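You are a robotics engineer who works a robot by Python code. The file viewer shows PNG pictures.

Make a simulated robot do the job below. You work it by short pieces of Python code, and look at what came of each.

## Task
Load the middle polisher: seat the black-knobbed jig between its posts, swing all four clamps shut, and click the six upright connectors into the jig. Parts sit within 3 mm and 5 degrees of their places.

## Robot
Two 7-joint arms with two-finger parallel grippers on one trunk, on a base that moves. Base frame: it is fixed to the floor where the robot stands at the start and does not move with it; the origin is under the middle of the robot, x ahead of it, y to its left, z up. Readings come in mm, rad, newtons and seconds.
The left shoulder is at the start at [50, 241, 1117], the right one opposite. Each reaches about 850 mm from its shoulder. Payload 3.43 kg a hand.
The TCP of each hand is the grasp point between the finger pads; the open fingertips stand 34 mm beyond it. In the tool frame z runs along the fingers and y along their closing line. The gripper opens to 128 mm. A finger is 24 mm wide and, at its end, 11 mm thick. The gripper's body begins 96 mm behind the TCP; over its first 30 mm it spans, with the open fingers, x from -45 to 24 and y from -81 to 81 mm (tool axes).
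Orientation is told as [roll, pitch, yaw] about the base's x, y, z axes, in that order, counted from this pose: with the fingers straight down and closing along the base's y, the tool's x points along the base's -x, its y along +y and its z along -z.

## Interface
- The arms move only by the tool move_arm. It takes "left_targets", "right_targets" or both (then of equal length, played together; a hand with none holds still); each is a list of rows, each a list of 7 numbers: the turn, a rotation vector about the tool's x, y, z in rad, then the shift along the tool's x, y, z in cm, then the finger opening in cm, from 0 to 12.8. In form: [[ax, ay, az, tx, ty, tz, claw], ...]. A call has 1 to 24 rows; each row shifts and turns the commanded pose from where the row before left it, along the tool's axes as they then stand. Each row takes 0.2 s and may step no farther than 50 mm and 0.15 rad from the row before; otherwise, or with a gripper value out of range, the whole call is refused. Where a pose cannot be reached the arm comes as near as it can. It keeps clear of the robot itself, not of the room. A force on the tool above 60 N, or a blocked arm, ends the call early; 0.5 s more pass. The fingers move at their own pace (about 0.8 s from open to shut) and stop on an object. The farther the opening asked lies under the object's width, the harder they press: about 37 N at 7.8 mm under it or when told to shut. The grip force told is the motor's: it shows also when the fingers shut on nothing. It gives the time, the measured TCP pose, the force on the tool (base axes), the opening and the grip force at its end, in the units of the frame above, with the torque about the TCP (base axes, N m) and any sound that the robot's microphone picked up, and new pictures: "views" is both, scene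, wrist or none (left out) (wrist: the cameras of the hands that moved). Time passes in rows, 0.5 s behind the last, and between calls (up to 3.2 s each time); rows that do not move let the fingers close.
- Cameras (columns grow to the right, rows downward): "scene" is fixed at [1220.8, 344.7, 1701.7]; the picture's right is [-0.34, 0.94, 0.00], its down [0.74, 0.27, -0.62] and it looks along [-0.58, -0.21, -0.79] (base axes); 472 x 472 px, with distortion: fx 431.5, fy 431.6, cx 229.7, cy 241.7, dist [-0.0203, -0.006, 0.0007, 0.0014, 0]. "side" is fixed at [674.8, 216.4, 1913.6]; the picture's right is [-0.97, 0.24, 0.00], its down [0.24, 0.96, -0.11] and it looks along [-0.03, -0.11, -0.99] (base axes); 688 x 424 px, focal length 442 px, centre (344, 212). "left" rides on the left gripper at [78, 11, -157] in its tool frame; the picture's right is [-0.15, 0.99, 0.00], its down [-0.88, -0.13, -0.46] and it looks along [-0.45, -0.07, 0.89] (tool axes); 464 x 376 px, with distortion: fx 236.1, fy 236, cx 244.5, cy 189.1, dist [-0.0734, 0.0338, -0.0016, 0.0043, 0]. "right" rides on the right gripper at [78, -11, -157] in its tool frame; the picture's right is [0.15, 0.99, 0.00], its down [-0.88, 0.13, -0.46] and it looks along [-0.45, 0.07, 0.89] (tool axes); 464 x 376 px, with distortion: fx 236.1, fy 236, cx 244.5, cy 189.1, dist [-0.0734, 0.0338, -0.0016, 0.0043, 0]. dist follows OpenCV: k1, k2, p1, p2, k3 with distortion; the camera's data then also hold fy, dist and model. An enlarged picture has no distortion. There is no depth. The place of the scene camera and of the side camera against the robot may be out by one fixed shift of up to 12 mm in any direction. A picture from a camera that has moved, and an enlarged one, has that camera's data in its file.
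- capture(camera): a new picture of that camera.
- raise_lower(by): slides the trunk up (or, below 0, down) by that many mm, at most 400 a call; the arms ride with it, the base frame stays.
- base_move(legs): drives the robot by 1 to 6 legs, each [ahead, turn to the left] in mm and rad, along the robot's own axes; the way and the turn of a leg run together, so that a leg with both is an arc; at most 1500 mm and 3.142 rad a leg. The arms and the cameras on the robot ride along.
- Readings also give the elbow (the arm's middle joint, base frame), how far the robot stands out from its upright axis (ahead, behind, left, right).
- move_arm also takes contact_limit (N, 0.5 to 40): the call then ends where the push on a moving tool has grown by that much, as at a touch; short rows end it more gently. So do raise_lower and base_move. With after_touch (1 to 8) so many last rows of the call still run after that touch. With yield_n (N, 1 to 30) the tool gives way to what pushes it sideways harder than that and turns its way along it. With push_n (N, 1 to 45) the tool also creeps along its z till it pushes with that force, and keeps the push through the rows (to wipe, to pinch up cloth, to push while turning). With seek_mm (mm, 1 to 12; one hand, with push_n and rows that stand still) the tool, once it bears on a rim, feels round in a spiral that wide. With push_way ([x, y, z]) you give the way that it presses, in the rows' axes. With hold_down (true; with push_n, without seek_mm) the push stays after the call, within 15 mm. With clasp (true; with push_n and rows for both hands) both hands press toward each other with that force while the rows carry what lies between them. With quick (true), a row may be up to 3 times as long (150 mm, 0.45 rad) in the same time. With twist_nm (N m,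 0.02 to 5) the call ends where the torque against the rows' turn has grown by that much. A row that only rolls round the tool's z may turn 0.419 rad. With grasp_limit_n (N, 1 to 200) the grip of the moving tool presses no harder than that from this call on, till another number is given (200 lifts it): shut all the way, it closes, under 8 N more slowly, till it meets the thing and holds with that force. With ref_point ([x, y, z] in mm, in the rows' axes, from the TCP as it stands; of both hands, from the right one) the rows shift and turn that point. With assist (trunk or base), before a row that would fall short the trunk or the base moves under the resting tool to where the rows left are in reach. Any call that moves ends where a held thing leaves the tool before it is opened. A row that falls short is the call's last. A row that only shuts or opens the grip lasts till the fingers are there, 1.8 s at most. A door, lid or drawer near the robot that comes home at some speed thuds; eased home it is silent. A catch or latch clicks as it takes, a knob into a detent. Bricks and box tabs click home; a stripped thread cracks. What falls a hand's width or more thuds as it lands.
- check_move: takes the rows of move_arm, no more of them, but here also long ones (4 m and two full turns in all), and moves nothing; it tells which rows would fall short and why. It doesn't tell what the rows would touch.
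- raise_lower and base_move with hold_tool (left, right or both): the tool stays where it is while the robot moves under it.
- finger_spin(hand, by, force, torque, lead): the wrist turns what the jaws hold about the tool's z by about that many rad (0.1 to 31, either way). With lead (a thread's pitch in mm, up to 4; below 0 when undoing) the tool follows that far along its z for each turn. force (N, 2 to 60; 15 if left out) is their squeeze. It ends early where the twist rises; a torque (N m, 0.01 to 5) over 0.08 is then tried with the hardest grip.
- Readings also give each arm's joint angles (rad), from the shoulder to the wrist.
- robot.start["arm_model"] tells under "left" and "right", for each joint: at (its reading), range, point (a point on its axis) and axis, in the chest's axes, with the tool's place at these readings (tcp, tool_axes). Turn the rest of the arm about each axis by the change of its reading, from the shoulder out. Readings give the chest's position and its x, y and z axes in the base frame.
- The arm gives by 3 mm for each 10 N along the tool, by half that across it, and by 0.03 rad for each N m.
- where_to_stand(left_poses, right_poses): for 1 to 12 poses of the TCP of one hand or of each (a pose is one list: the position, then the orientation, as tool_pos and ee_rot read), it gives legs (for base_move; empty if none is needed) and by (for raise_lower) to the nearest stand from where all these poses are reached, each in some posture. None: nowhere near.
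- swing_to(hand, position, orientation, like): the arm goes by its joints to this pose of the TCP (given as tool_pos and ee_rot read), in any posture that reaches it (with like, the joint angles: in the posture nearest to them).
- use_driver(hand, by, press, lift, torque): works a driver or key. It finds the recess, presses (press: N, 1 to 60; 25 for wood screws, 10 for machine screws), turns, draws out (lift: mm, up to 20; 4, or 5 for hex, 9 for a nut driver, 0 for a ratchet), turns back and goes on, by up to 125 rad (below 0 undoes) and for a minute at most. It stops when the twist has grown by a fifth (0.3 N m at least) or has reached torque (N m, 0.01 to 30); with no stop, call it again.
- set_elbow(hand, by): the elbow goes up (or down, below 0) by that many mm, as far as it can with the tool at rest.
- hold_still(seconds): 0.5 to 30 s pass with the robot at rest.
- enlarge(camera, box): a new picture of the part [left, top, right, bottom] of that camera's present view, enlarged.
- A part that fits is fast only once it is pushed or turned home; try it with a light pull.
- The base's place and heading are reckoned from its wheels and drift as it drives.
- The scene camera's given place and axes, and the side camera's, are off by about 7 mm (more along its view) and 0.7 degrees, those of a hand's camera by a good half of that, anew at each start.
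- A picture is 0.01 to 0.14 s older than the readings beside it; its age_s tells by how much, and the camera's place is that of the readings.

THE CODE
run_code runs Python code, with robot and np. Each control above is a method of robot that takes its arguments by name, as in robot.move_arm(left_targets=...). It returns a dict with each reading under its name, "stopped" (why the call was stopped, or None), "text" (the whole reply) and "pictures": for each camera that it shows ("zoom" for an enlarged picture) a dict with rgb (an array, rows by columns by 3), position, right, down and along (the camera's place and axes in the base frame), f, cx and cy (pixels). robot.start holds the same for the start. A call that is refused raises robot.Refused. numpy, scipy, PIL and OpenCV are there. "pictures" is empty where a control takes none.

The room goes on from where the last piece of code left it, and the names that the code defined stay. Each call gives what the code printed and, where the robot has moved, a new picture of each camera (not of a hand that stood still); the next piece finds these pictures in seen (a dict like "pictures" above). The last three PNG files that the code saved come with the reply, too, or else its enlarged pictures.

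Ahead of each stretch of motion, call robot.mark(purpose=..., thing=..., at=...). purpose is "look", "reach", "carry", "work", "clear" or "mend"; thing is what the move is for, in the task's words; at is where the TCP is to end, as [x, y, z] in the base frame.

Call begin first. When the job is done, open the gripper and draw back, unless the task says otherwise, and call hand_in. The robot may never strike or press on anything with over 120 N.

Request:
begin()

```text
The code runs in /workdir/runs/start0.
time_s: 0.0
left_tool_pos: [471.1, 193.8, 1139.2]
left_ee_rot: [0.0, 0.001, 0.001]
left_contact_force: [-0.7, 0.7, 0.3]
left_moment: [-0.03, 0.0, -0.01]
left_gripper_width: 127.9
left_finger_force: 0.1
left_joint angles: [2.093, 0.581, -1.524, 1.382, -1.18, 1.967, -2.25]
left_elbow: [283.5, 394.0, 1253.8]
right_tool_pos: [284.8, -109.8, 1143.2]
right_ee_rot: [0.002, -0.001, -0.001]
right_contact_force: [-0.9, 0.4, 1.2]
right_moment: [0.01, 0.0, -0.03]
right_gripper_width: 128.0
right_finger_force: 0.2
right_joint angles: [1.993, 0.51, -1.084, 1.953, -0.906, 2.011, -1.449]
right_elbow: [301.9, -378.6, 1238.9]
trunk travel left (down, up): [-288.0, 113.0]
robot x, y, heading: [1.3, -0.2, 0.002]
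stands out: [518.0, 280.0, 459.0, 445.0]
chest position: [-0.7, 0.8, 1116.7]
chest axes: [[1.0, 0.0, 0.0], [0.0, 1.0, 0.0], [0.0, 0.0, 1.0]]
at 0 s; pictures: scene, right, left, side
```

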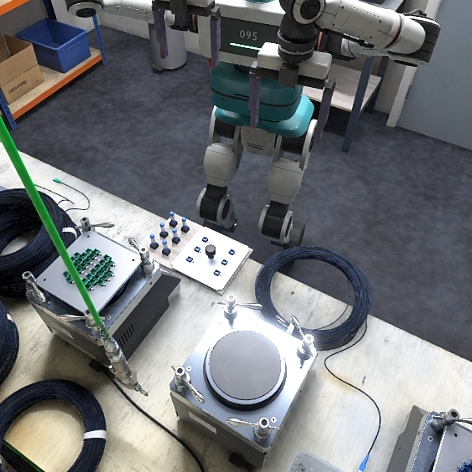

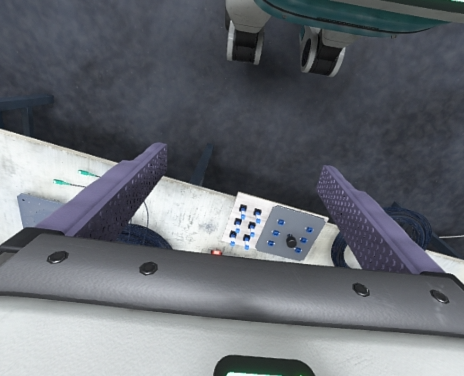

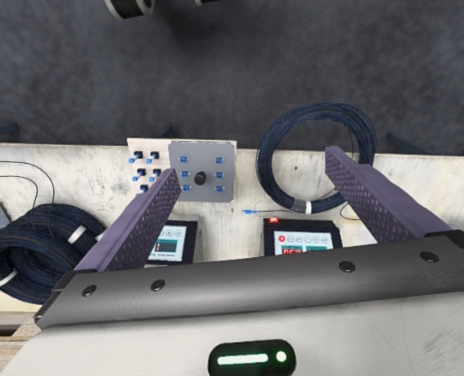

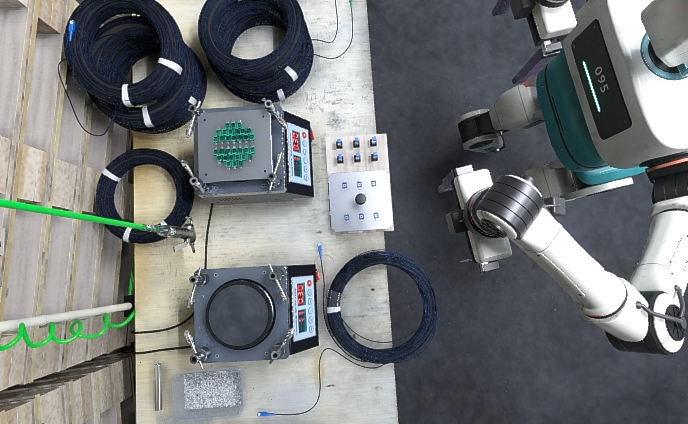

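```python
from PIL import Image
import json
S=robot.start
print(S.keys())
for k,p in S['pictures'].items():
    print(k,{a:(b if a!='rgb' else b.shape) for a,b in p.items()})
print(S['arm_model'])
def Z(cam,box,name):
    r=robot.enlarge(camera=cam,box=box)
    p=r['pictures']['zoom']
    Image.fromarray(p['rgb']).save(name+'.png')
    return p
z1=Z('side',[315,125,405,240],'z1')
z2=Z('side',[180,250,330,380],'z2')
z3=Z('side',[180,90,330,220],'z3')
print({a:(b if a!='rgb' else b.shape) for a,b in z1.items()})
```

```text
dict_keys(['stopped', 'text', 'time_s', 'left_tool_pos', 'left_ee_rot', 'left_contact_force', 'left_moment', 'left_gripper_width', 'left_finger_force', 'left_joint angles', 'left_elbow', 'right_tool_pos', 'right_ee_rot', 'right_contact_force', 'right_moment', 'right_gripper_width', 'right_finger_force', 'right_joint angles', 'right_elbow', 'trunk travel left (down, up)', 'robot x, y, heading', 'stands out', 'chest position', 'chest axes', 'pictures', 'arm_model'])
scene {'position': array([1220.8,  344.7, 1701.7]), 'right': array([-0.337 ,  0.9415,  0.    ]), 'down': array([ 0.7423,  0.2657, -0.6151]), 'along': array([-0.5791, -0.2073, -0.7884]), 'f': 431.5, 'cx': 229.7, 'cy': 241.7, 'fy': 431.6, 'dist': array([-0.0203, -0.006 ,  0.0007,  0.0014,  0.    ]), 'model': 'radial', 'age_s': 0.083, 'rgb': (472, 472, 3)}
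right {'position': array([ 206.6, -122.1, 1298.6]), 'right': array([-1.475e-01,  9.890e-01,  5.000e-04]), 'down': array([0.8797, 0.1309, 0.4572]), 'along': array([ 0.4521,  0.0678, -0.8893]), 'f': 236.1, 'cx': 244.5, 'cy': 189.1, 'fy': 236.0, 'dist': array([-0.0734,  0.0338, -0.0016,  0.0043,  0.    ]), 'model': 'radial', 'age_s': 0.046, 'rgb': (376, 464, 3)}
left {'position': array([ 390.8,  204.2, 1295.4]), 'right': array([1.460e-01, 9.893e-01, 3.000e-04]), 'down': array([ 0.8804, -0.1301,  0.4561]), 'along': array([ 0.4512, -0.0664, -0.89  ]), 'f': 236.1, 'cx': 244.5, 'cy': 189.1, 'fy': 236.0, 'dist': array([-0.0734,  0.0338, -0.0016,  0.0043,  0.    ]), 'model': 'radial', 'age_s': 0.033, 'rgb': (376, 464, 3)}
side {'position': array([ 674.8,  216.4, 1913.6]), 'right': array([-0.9714,  0.2375,  0.    ]), 'down': array([ 0.236 ,  0.965 , -0.1143]), 'along': array([-0.0272, -0.1111, -0.9934]), 'f': 441.8, 'cx': 344.0, 'cy': 212.0, 'age_s': 0.098, 'rgb': (424, 688, 3)}
{'left': {'at': [2.093, 0.58102, -1.52402, 1.38248, -1.18054, 1.96768, -2.2499], 'range': [[-1.15192, 2.96706], [-0.40143, 2.56563], [-2.56563, 2.56563], [0.03491, 2.51327], [-2.86234, 2.86234], [-2.00713, 2.00713], [-3.00197, 3.00197]], 'point': [[50.0, 176.7, 0.0], [50.0, 241.1, 0.0], [117.4, 292.2, 38.8], [283.6, 394.6, 135.5], [351.8, 339.7, 179.6], [470.1, 193.3, 258.5], [470.0, 193.3, 203.5]], 'axis': [[0.0, -1.0, 0.0], [-0.4987, 0.0, 0.8668], [-0.7245, -0.5489, -0.4169], [0.5204, -0.0391, -0.853], [-0.5796, 0.7174, -0.3865], [0.7779, 0.6284, -0.0002], [0.0001, 0.0001, 1.0]], 'slides': [False, False, False, False, False, False, False], 'tcp': [470.0, 193.3, 22.5], 'tool_axes': [[-1.0, -0.0003, 0.0001], [-0.0003, 1.0, -0.0001], [-0.0001, -0.0001, -1.0]]}, 'right': {'at': [1.99386, 0.50981, -1.08402, 1.95372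, -0.90635, 2.00992, -1.44827], 'range': [[-1.15192, 2.96706], [-0.40143, 2.56563], [-2.56563, 2.56563], [0.03491, 2.51327], [-2.86234, 2.86234], [-2.00713, 2.00713], [-3.00197, 3.00197]], 'point': [[50.0, -176.8, 0.0], [50.0, -241.2, 0.0], [124.0, -286.5, 33.3], [300.7, -377.0, 123.2], [306.4, -294.1, 175.2], [283.8, -110.9, 262.1], [283.8, -110.9, 207.1]], 'axis': [[0.0, -1.0, 0.0], [0.4106, 0.0, -0.9118], [0.7958, -0.4881, 0.3584], [-0.5711, -0.4083, 0.7121], [-0.1107, 0.8979, 0.426], [-0.9925, -0.1222, -0.0002], [0.0001, 0.0009, -1.0]], 'slides': [False, False, False, False, False, False, False], 'tcp': [283.8, -110.7, 26.1], 'tool_axes': [[-1.0, 0.0, -0.0001], [0.0, 1.0, 0.0009], [0.0001, 0.0009, -1.0]]}}
{'position': array([ 674.8,  216.4, 1913.6]), 'right': array([-0.9714,  0.2375,  0.    ]), 'down': array([ 0.236 ,  0.965 , -0.1143]), 'along': array([-0.0272, -0.1111, -0.9934]), 'f': 1628.7, 'cx': 285.0, 'cy': 320.8, 'age_s': 0.098, 'rgb': (424, 688, 3)}
at 0 s; pictures: z1.png, z2.png, z3.png
```

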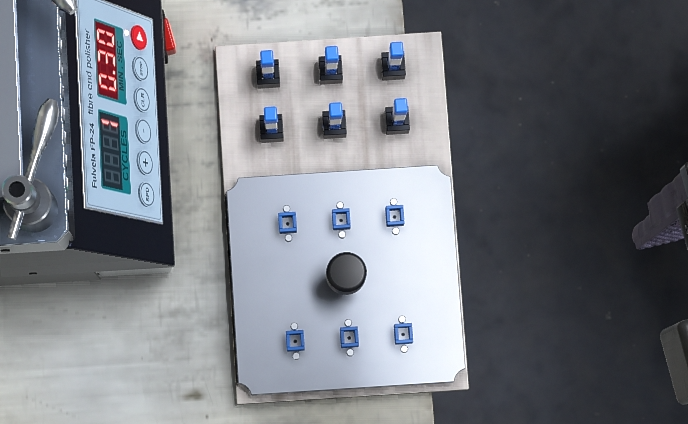

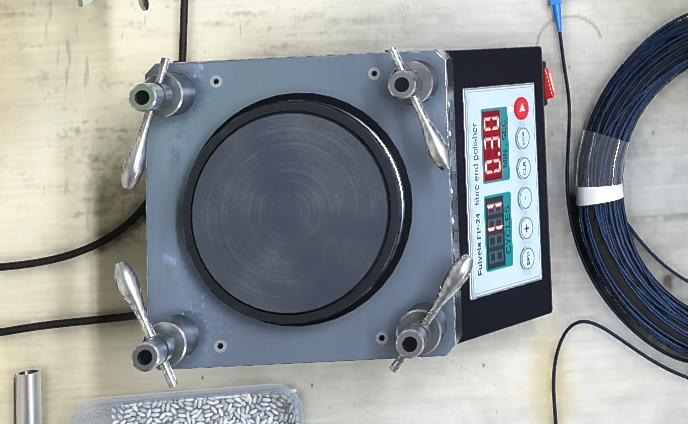

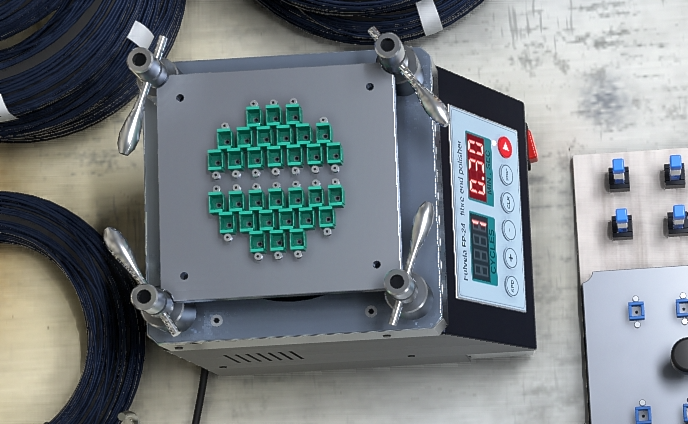

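```python
s1=Z('scene',[135,200,255,300],'s1')
s2=Z('scene',[165,285,325,455],'s2')
s3=Z('scene',[15,205,165,345],'s3')
for p in (s1,s2,s3,z1,z2,z3): print(p['f'],p['cx'],p['cy'],p['rgb'].shape,p['right'],p['along'])
```

```text
1694.4 372.7 203.4 (472, 472, 3) [-0.337   0.9415  0.    ] [-0.5791 -0.2073 -0.7884]
1190.5 194.0 -119.6 (472, 472, 3) [-0.337   0.9415  0.    ] [-0.5791 -0.2073 -0.7884]
1341.3 673.3 131.8 (472, 472, 3) [-0.337   0.9415  0.    ] [-0.5791 -0.2073 -0.7884]
1628.7 285.0 320.8 (424, 688, 3) [-0.9714  0.2375  0.    ] [-0.0272 -0.1111 -0.9934]
1440.8 634.3 -123.9 (424, 688, 3) [-0.9714  0.2375  0.    ] [-0.0272 -0.1111 -0.9934]
1440.8 634.3 397.9 (424, 688, 3) [-0.9714  0.2375  0.    ] [-0.0272 -0.1111 -0.9934]
at 0 s; pictures: s1.png, s2.png, s3.png
```

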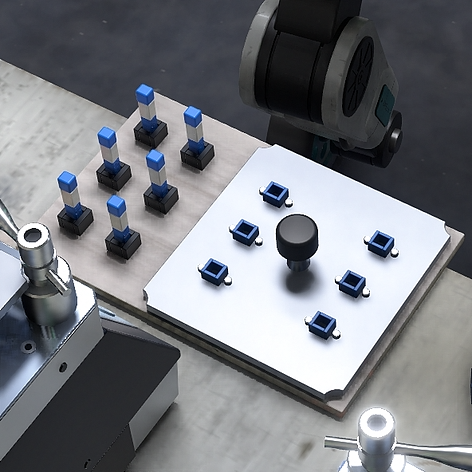

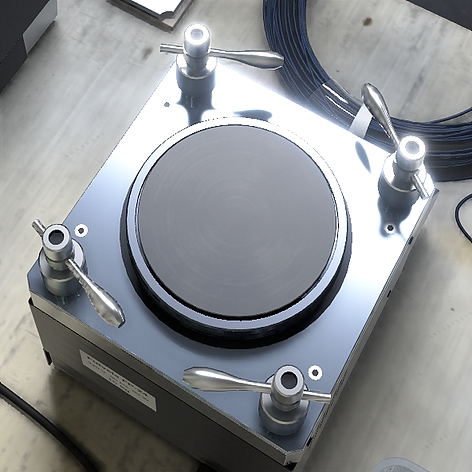

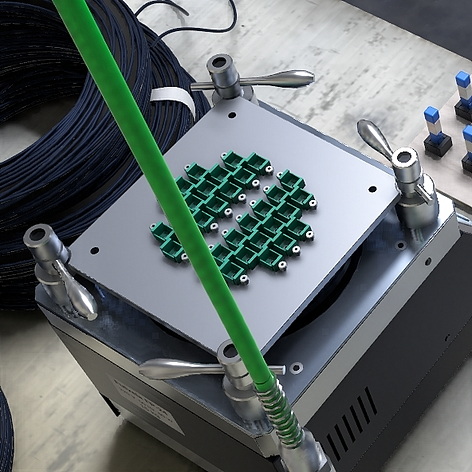

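```python
import cv2
def Zb(cam,box,name,s=2):
    r=robot.enlarge(camera=cam,box=box)
    p=r['pictures']['zoom']
    if name: Image.fromarray(cv2.resize(p['rgb'],None,fx=s,fy=s,interpolation=cv2.INTER_CUBIC)).save(name+'.png')
    return p
a=Zb('scene',[380,380,472,472],'a')
b=Zb('scene',[205,285,265,345],'b')
c=Zb('scene',[220,400,290,470],'c')
```

```text
at 0 s; pictures: a.png, b.png, c.png
```

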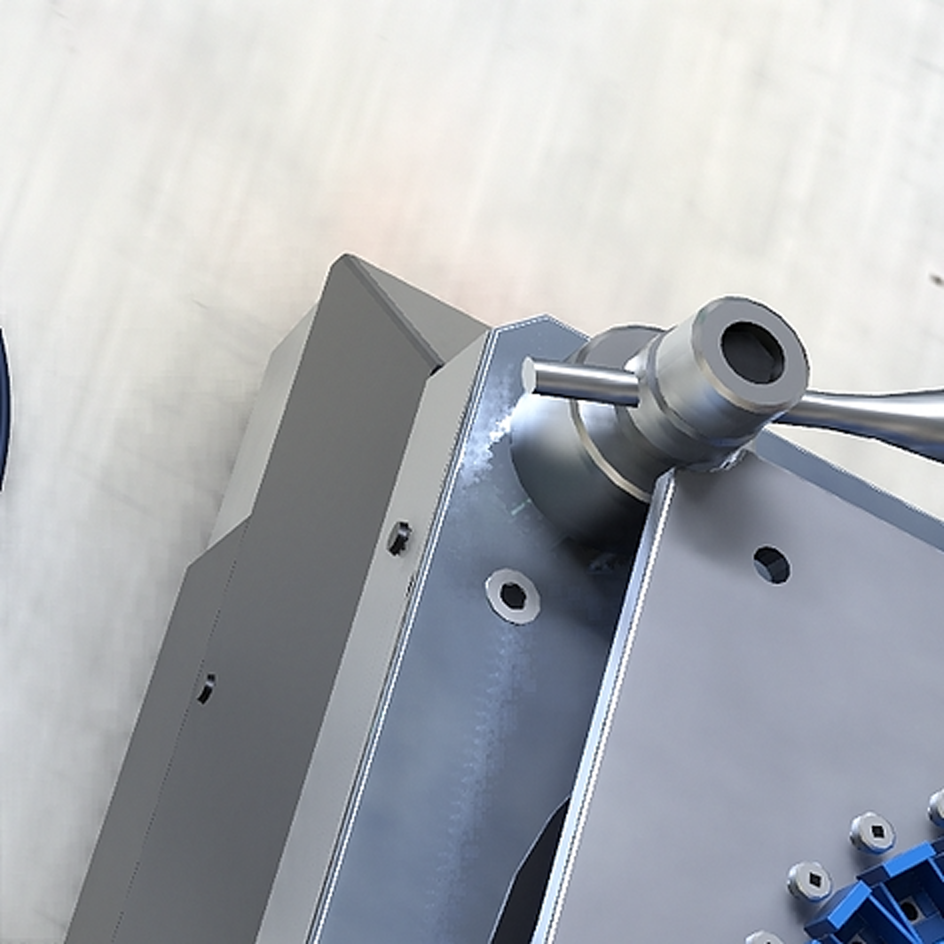

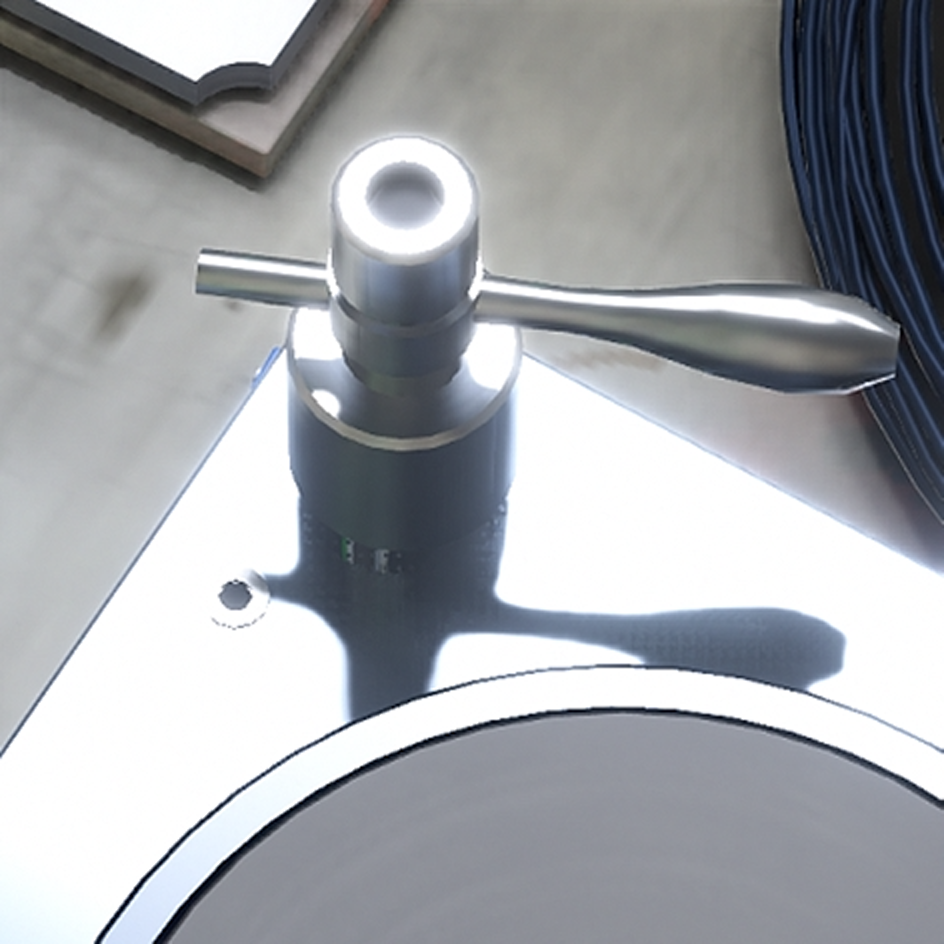

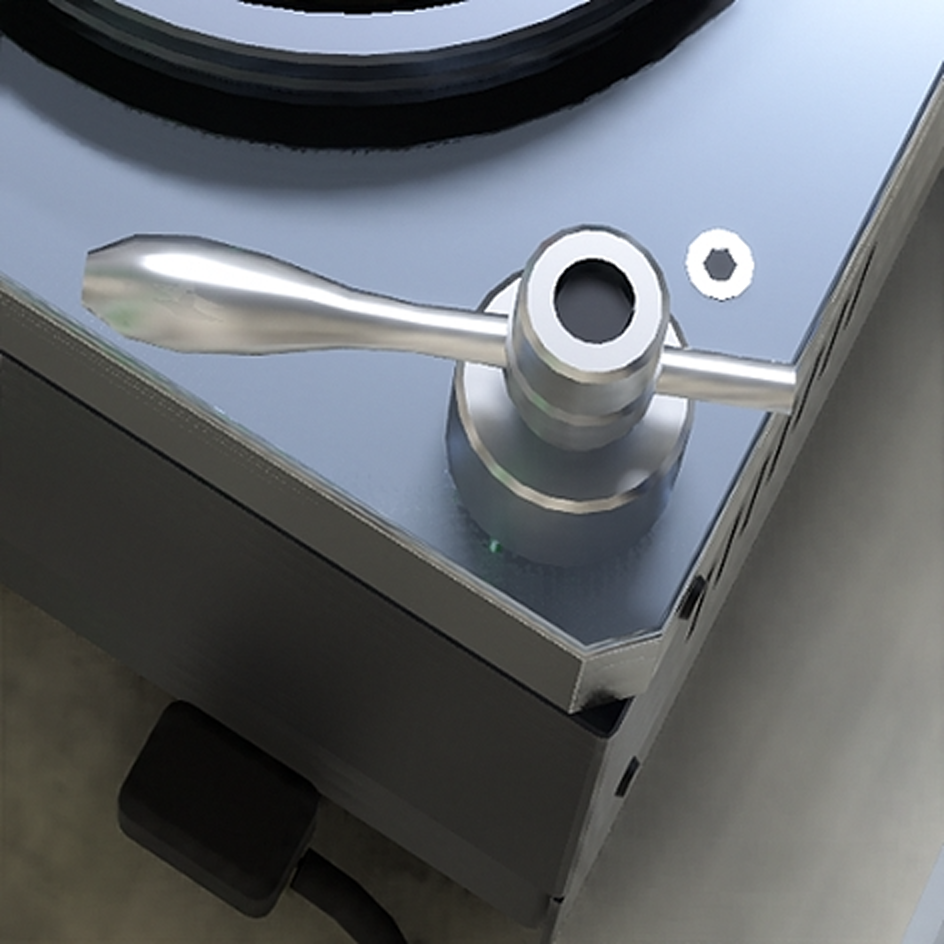

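```python
def ray(p,u,v):
    if 'dist' in p and p.get('dist') is not None:
        K=np.array([[p['f'],0,p['cx']],[0,p.get('fy',p['f']),p['cy']],[0,0,1]])
        x,y=cv2.undistortPoints(np.array([[[u,v]]],float),K,np.array(p['dist']))[0,0]
    else:
        x,y=(u-p['cx'])/p['f'],(v-p['cy'])/p['f']
    d=x*np.array(p['right'])+y*np.array(p['down'])+np.array(p['along'])
    return np.array(p['position'],float),d/np.linalg.norm(d)
def tri(obs):
    A=np.zeros((3,3));b=np.zeros(3);R=[]
    for p,u,v in obs:
        o,d=ray(p,u,v);M=np.eye(3)-np.outer(d,d);A+=M;b+=M@o;R.append((o,M))
    X=np.linalg.solve(A,b)
    return X,[float(np.linalg.norm(M@(X-o))) for o,M in R]
def onz(p,u,v,z):
    o,d=ray(p,u,v);return o+d*(z-o[2])/d[2]
def proj(p,X):
    d=np.array(X,float)-p['position']
    x,y,z=d@p['right'],d@p['down'],d@p['along']
    return np.stack([p['cx']+p['f']*x/z,p['cy']+p['f']*y/z],-1)
np.set_printoptions(precision=2,suppress=True)
print('knob',tri([(z1,346,271),(s1,297,231)]))
for n,(A,B) in dict(nr=((402,84),(197,33)),nl=((410,344),(412,147)),fr=((143,97),(57,237)),fl=((146,356),(289,379))).items():
    print(n,tri([(z2,*A),(s2,*B)]))
for A,B in [((396,47),(145,90)),((401,104),(192,111)),((332,52),(105,132)),((335,109),(154,154)),((266,56),(66,177)),((269,113),(116,200))]:
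    print('conn',tri([(z1,*A),(s1,*B)]))
for A,B in [((395,214),(276,190)),((341,217),(246,228)),((288,221),(214,268)),((403,333),(380,239)),((349,336),(351,280)),((295,340),(322,321))]:
    print('sock',tri([(z1,*A),(s1,*B)]))
l1=Zb('left',[120,125,245,215],'a')
r1=Zb('right',[215,180,335,270],'b')
s4=Zb('scene',[140,205,200,265],'c')
```

```text
knob (array([595.03,  67.36, 796.62]), [0.43351088875111865, 0.4335108887511703])
nr (array([824.17, 206.07, 992.62]), [1.1078777056731206, 1.1078777056731088])
nl (array([855.08, 364.24, 988.28]), [0.5988780664744082, 0.5988780664744937])
fr (array([987.  , 173.8 , 988.21]), [2.303884911214842, 2.303884911214838])
fl (array([1018.04,  331.87,  984.27]), [1.5359371724943676, 1.5359371724942186])
conn (array([523.97, -75.13, 809.33]), [0.06006192288176163, 0.060061922881939935])
conn (array([530.69, -35.57, 809.27]), [0.6354756965545308, 0.6354756965544963])
conn (array([568.49, -83.64, 809.26]), [1.4532780284953584, 1.4532780284953795])
conn (array([576.3 , -43.2 , 810.86]), [1.224242354151099, 1.224242354151154])
conn (array([613.73, -91.54, 809.35]), [1.241624354610652, 1.2416243546107084])
conn (array([621.25, -51.06, 810.68]), [0.9299675371241822, 0.9299675371241538])
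sock (array([549.5 ,  32.78, 772.03]), [0.2896223445339484, 0.28962234453399266])
sock (array([587.31,  25.67, 771.8 ]), [0.34454436772960245, 0.3445443677296187])
sock (array([624.75,  18.43, 770.1 ]), [1.1691311546615928, 1.1691311546616678])
sock (array([564.96, 116.09, 771.71]), [0.8026618309519964, 0.8026618309520992])
sock (array([602.35, 108.76, 769.33]), [0.9325533362598825, 0.9325533362598611])
sock (array([640.14, 102.34, 769.53]), [1.0802880761362958, 1.080288076136372])
at 0 s; pictures: a.png, b.png, c.png
```

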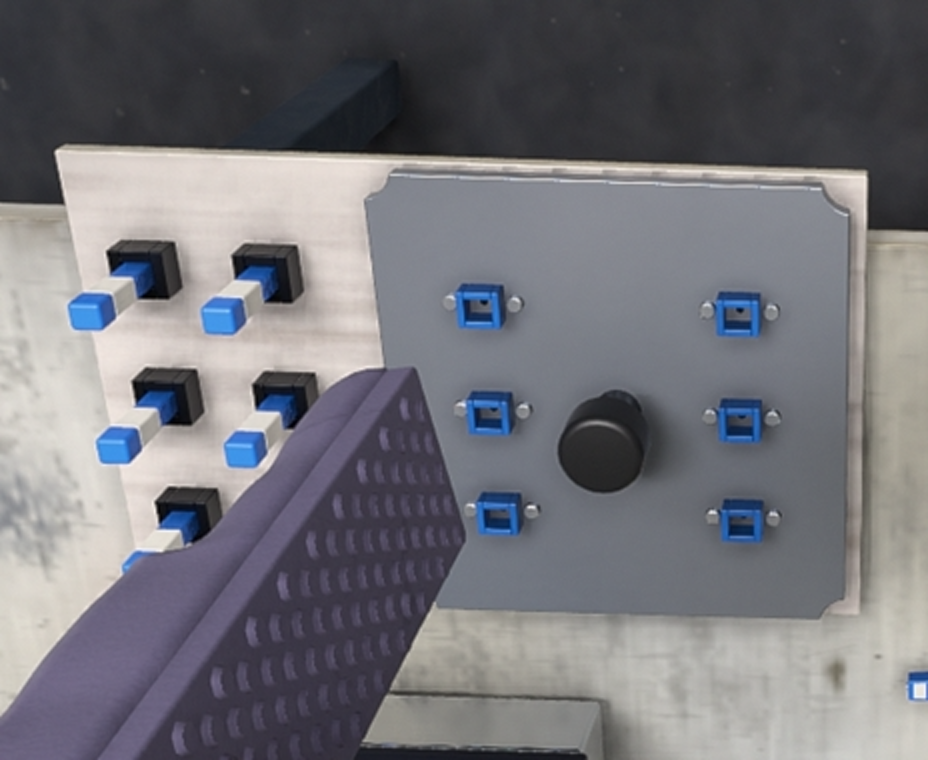

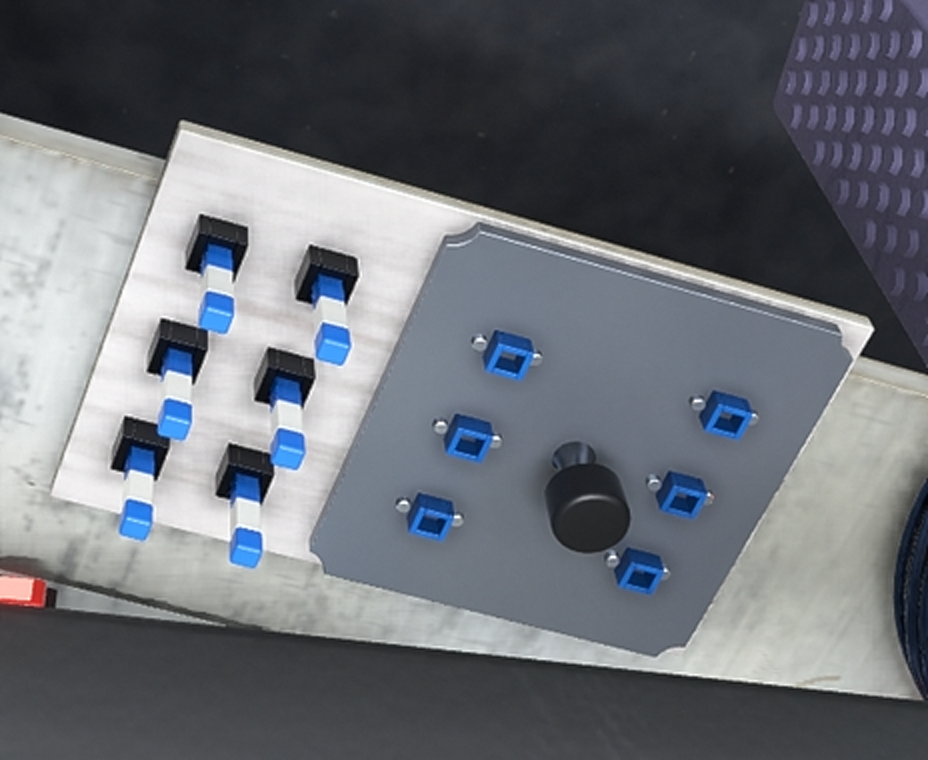

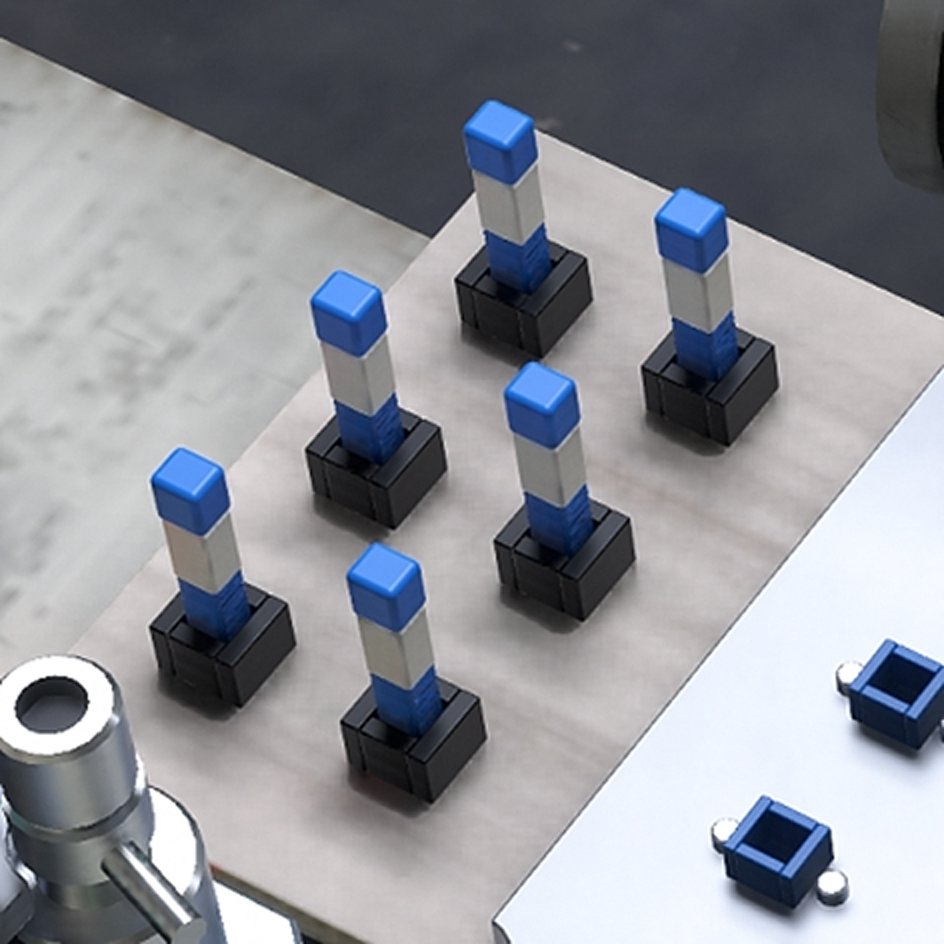

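```python
a=Zb('scene',[160,40,380,260],'a')
b=Zb('right',[100,0,400,243],'b')
c=Zb('side',[350,0,688,300],'c')
print(robot.where_to_stand(left_poses=[[595,67,805,0,0,-0.19],[921,269,1000,0,0,-0.19],[1030,290,1000,0,0,-0.19],[1020,220,1000,0,0,-0.19],[524,-75,825,0,0,-0.19],[621,-51,825,0,0,-0.19]]))
```

```text
{'stopped': None, 'text': 'legs: [[0.0, 0.464], [335.4, 0.0], [0.0, -1.511]]\nby: 100.0', 'legs': [[0.0, 0.464], [335.4, 0.0], [0.0, -1.511]], 'by': 100.0, 'pictures': {}}
at 0 s; pictures: scene, side, a.png, b.png, c.png
```

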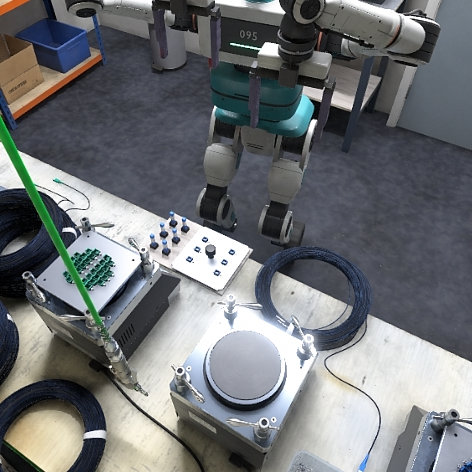

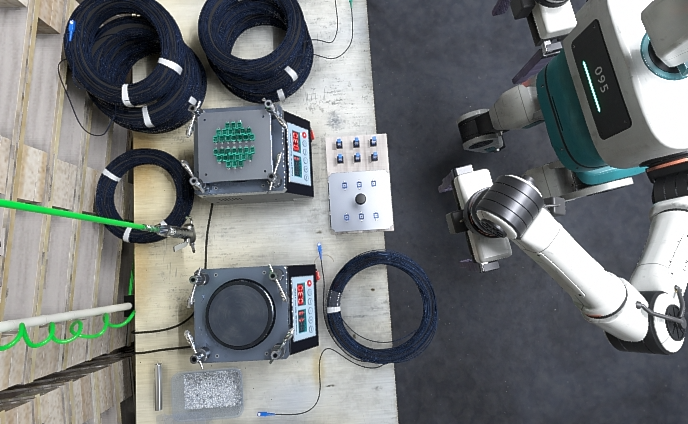

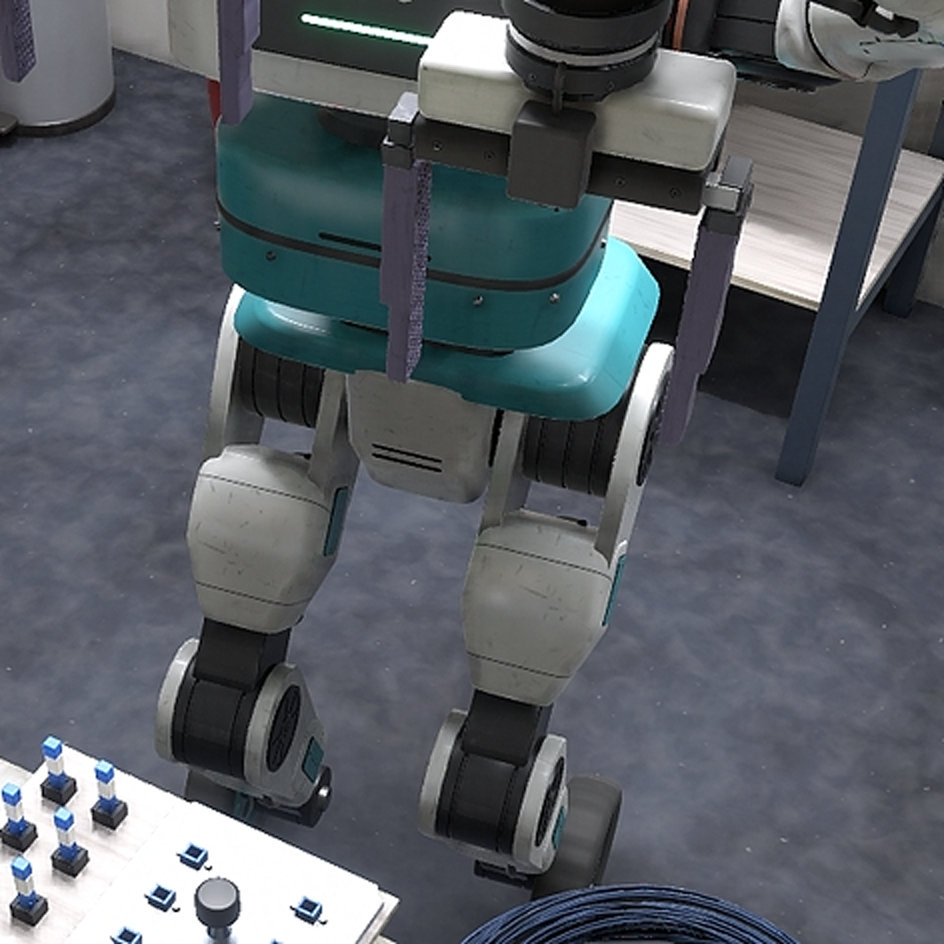

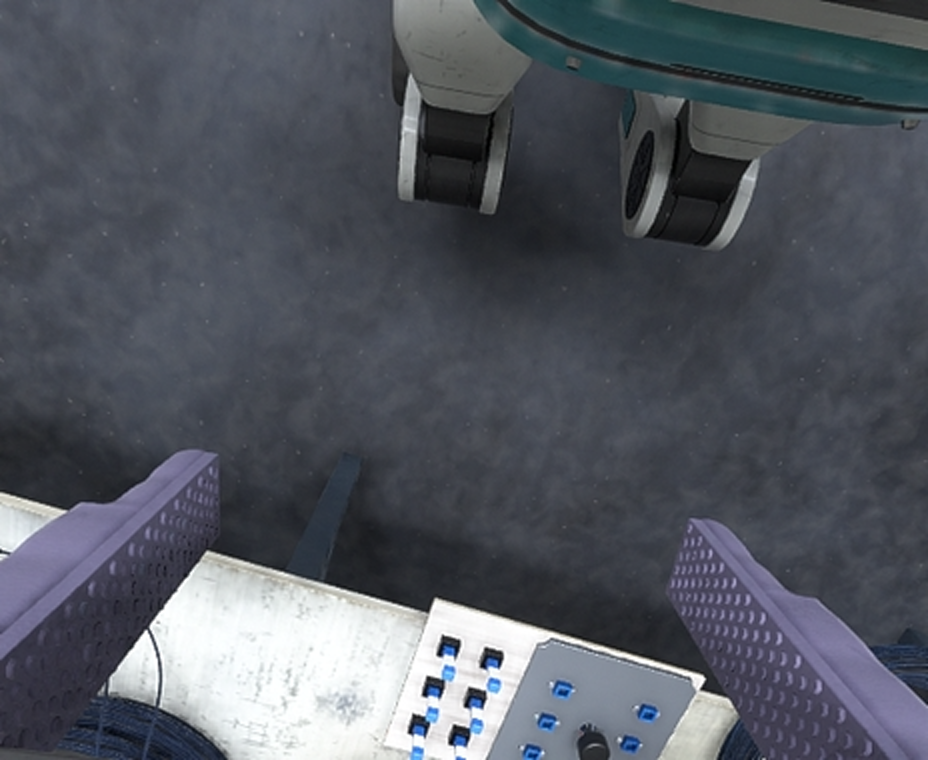

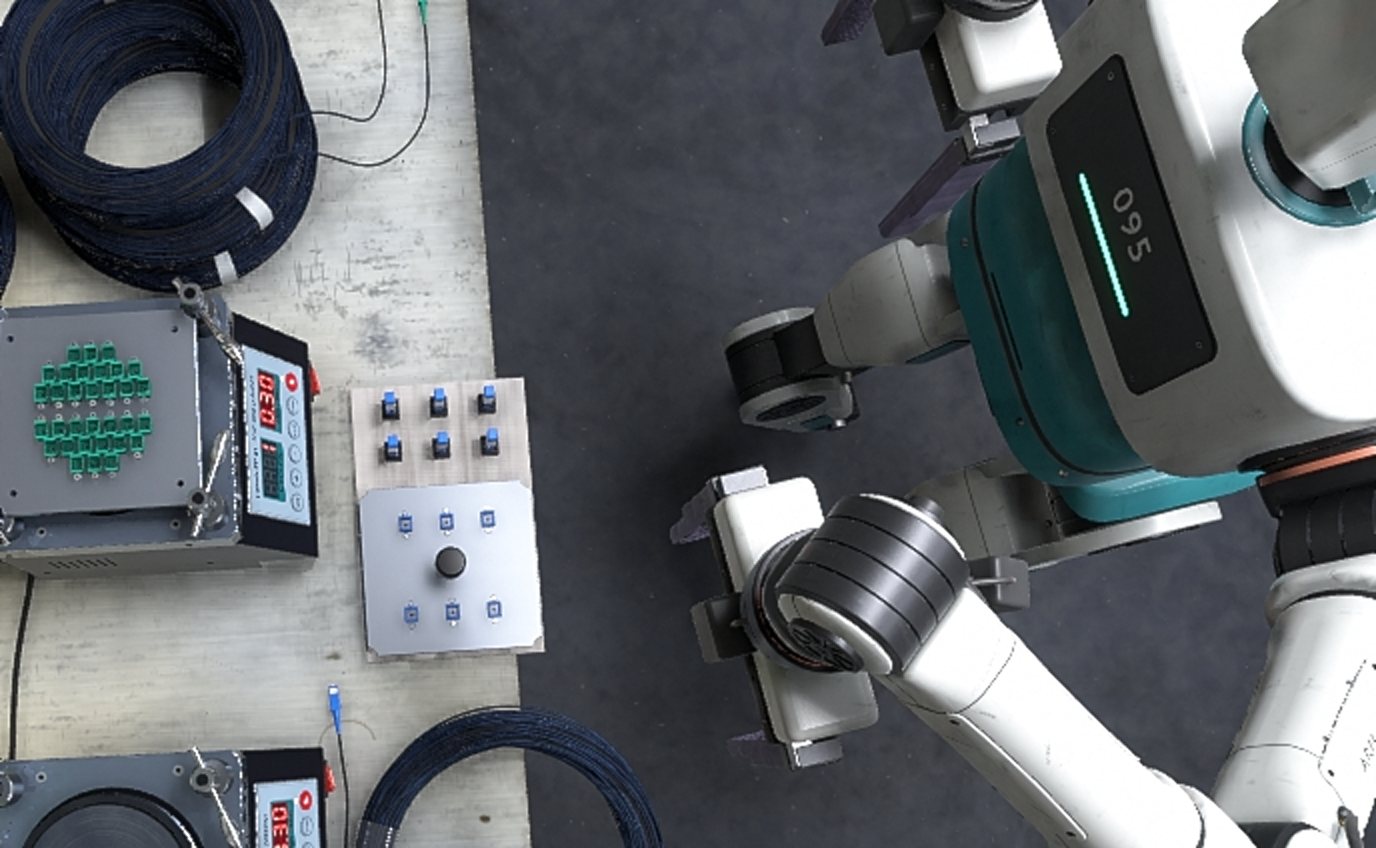

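```python
P=S['pictures']
print('knee R',tri([(a,212/2,745/2),(c,728/2,365/2)]),tri([(b,448/2,208/2),(c,728/2,365/2)]))
print('belly screw',tri([(a,272/2,257/2),(b,573/2,64/2),(c,965/2,242/2)]),tri([(a,478/2,300/2),(b,910/2,122/2),(c,1019/2,422/2)]))
print('belly side screw',tri([(a,555/2,297/2),(c,1064/2,474/2)]))
print('hip corner',tri([(a,600/2,410/2),(c,1085/2,518/2)]))
print('leg foot',onz(b,352/2,455/2,0),onz(P['left'],388,134,0),onz(P['left'],170,126,0))
for uv in [(367,0),(376,130),(386,250),(398,420)]: print('edge',onz(P['side'],*uv,745))
for uv in [(438,305),(380,250),(385,364),(325,305),(420,266)]: print('coil',onz(P['side'],*uv,760))
for uv in [(441,32),(468,389),(237,404),(215,46)]: print('tray',onz(z1,*uv,755))
print('tray corner',tri([(l1,60/2,147/2),(r1,182/2,124/2),(z1,441,32)]),tri([(l1,867/2,172/2),(r1,873/2,328/2),(z1,468,389)]))
print('knob',tri([(l1,601/2,454/2),(r1,589/2,517/2)]),tri([(l1,601/2,454/2),(r1,589/2,517/2),(z1,346,271),(s1,297,231)]))
print('gun tip',tri([(P['scene'],146,394),(P['side'],194,250)]))
print('gun top',tri([(P['scene'],103,330),(P['side'],147,228)]))
d=Zb('scene',[70,300,170,410],'a')
e=Zb('side',[120,200,220,270],'b')
```

```text
knee R (array([ 176.14, -126.59,  423.06]), [10.409910569027343, 10.409910569027288]) (array([ 187.81, -129.94,  452.18]), [0.1034559797861669, 0.10345597978619735])
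belly screw (array([130.15, -73.24, 922.14]), [6.060393143765271, 8.434114611433005, 3.441441929142766]) (array([128.1 ,  82.79, 918.57]), [5.587313442815818, 7.454921909934364, 2.3267547972171516])
belly side screw (array([102.97, 135.3 , 920.04]), [2.177925373005006, 2.177925373005016])
hip corner (array([  0.46, 165.6 , 753.13]), [1.310491905627759, 1.3104919056278095])
leg foot [ 610.05 -254.21    0.  ] [822.21 951.64   0.  ] [ 602.88 -241.12    0.  ]
edge [ 436.96 -483.1   745.  ]
edge [ 504.88 -111.76  745.  ]
edge [559.19 209.97 745.  ]
edge [635.94 631.8  745.  ]
coil [465.95 378.04 760.  ]
coil [575.85 206.34 760.  ]
coil [634.42 487.78 760.  ]
coil [747.65 309.17 760.  ]
coil [485.32 271.03 760.  ]
tray [481.82 -92.52 755.  ]
tray [528.01 165.32 755.  ]
tray [690.43 136.62 755.  ]
tray [ 644.75 -121.54  755.  ]
tray corner (array([487.64, -91.19, 762.12]), [4.534258810234783, 4.918142508393557, 4.637108505831929]) (array([532.8 , 163.38, 764.33]), [1.9847470007331371, 4.2668561179952995, 4.286576684142763])
knob (array([604.75,  67.06, 798.46]), [1.1398551664871506, 1.1398551664873646]) (array([599.43,  67.94, 804.21]), [2.1857239995544737, 3.907136708947574, 4.059488953953972, 1.384088110712764])
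gun tip (array([1012.38,  100.86,  867.35]), [2.2464439508460163, 2.2464439508458964])
gun top (array([1008.98,   68.45, 1111.09]), [1.5714537856297073, 1.571453785629534])
at 0 s; pictures: a.png, b.png
```

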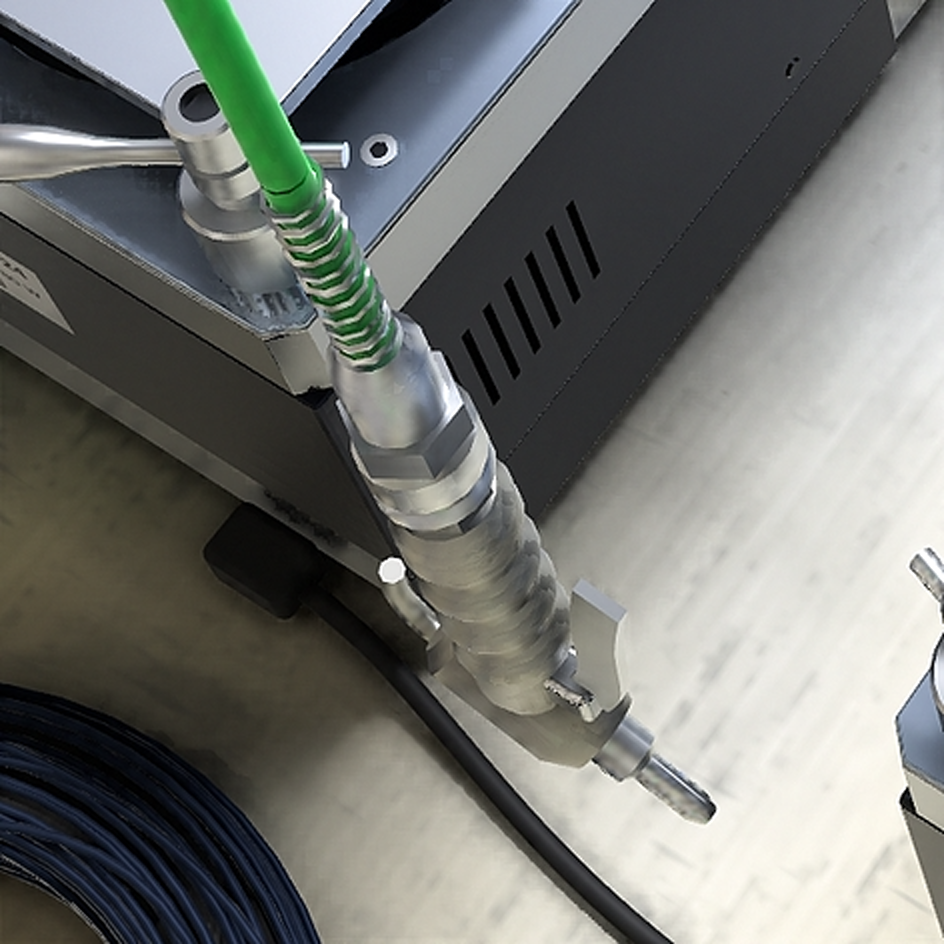

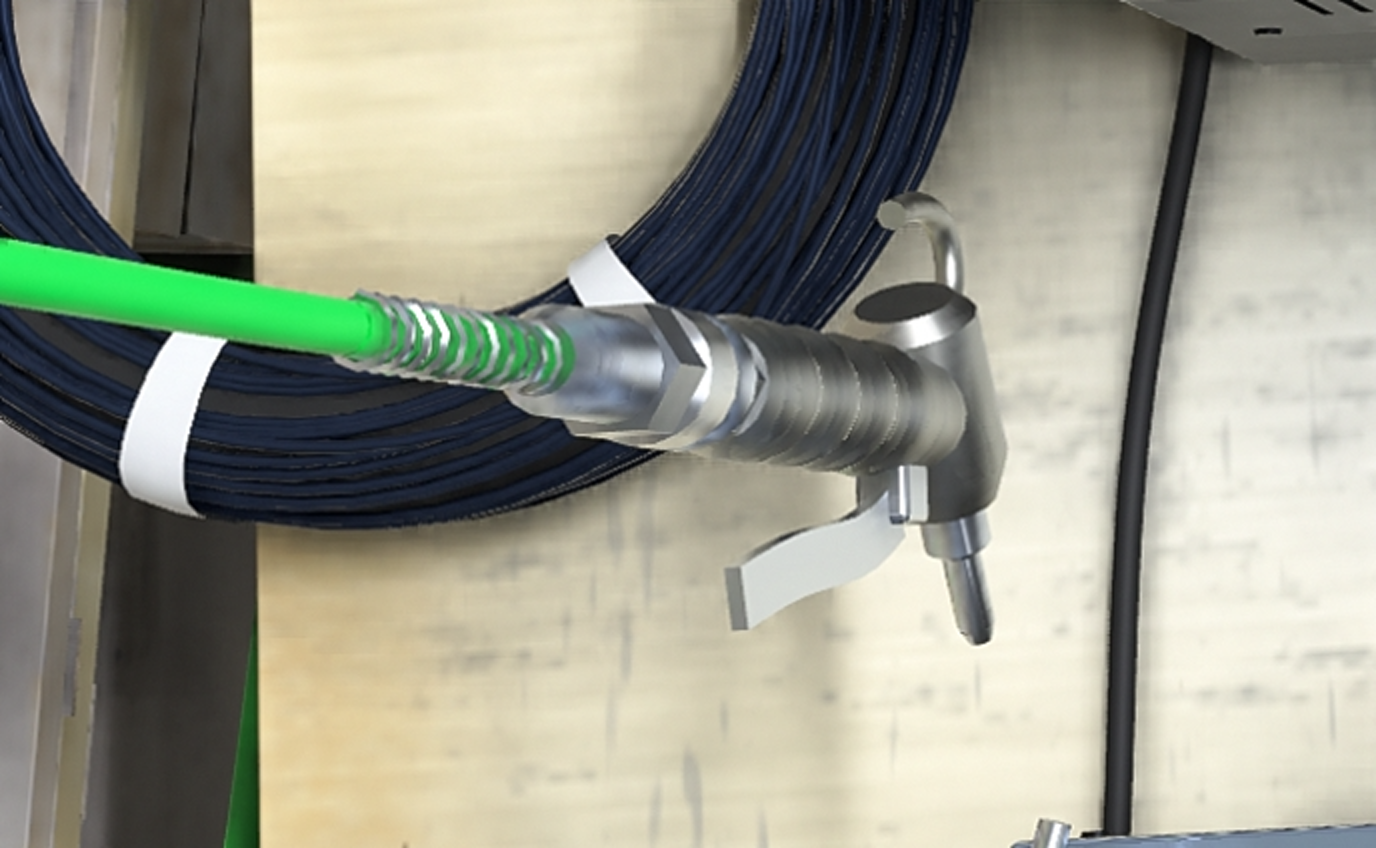

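```python
def projd(p,X):
    d=np.atleast_2d(np.array(X,float)-p['position'])
    c=np.stack([d@p['right'],d@p['down'],d@p['along']],-1)
    K=np.array([[p['f'],0,p['cx']],[0,p.get('fy',p['f']),p['cy']],[0,0,1]])
    uv,_=cv2.projectPoints(c,np.zeros(3),np.zeros(3),K,np.array(p.get('dist',np.zeros(5)),float))
    return uv.reshape(-1,2).squeeze()
def Zat(cam,X,zoom=6,base=None,name=None,s=2):
    p=base or robot.capture(camera=cam)['pictures'][cam]
    H,W=p['rgb'].shape[:2]
    u,v=projd(p,X); w,h=W/zoom,H/zoom
    l=int(np.clip(u-w/2,0,W-w)); t=int(np.clip(v-h/2,0,H-h))
    return Zb(cam,[l,t,int(l+w),int(t+h)],name,s)
posts0=dict(nr=[824,206,992.6],nl=[855,364,988],fr=[987,174,988],fl=[1018,332,984])
PS={};PD={}
for n,X in posts0.items():
    X=np.array(X)+np.array([0,25 if n[1]=='r' else -25,-18])
    PS[n]=Zat('scene',X,6,P['scene']); PD[n]=Zat('side',X,7,P['side'])
def mosaic(ims,nc,name,s=1):
    rows=[np.hstack(ims[i:i+nc]) for i in range(0,len(ims),nc)]
    m=np.vstack(rows)
    if s!=1: m=cv2.resize(m,None,fx=s,fy=s,interpolation=cv2.INTER_CUBIC)
    Image.fromarray(m).save(name+'.png')
mosaic([PS[n]['rgb'] for n in posts0],2,'a',1.5)
mosaic([PD[n]['rgb'] for n in posts0],2,'b',1)
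g=Zb('scene',[118,228,168,282],'c')
```

```text
at 0 s; pictures: a.png, b.png, c.png
```

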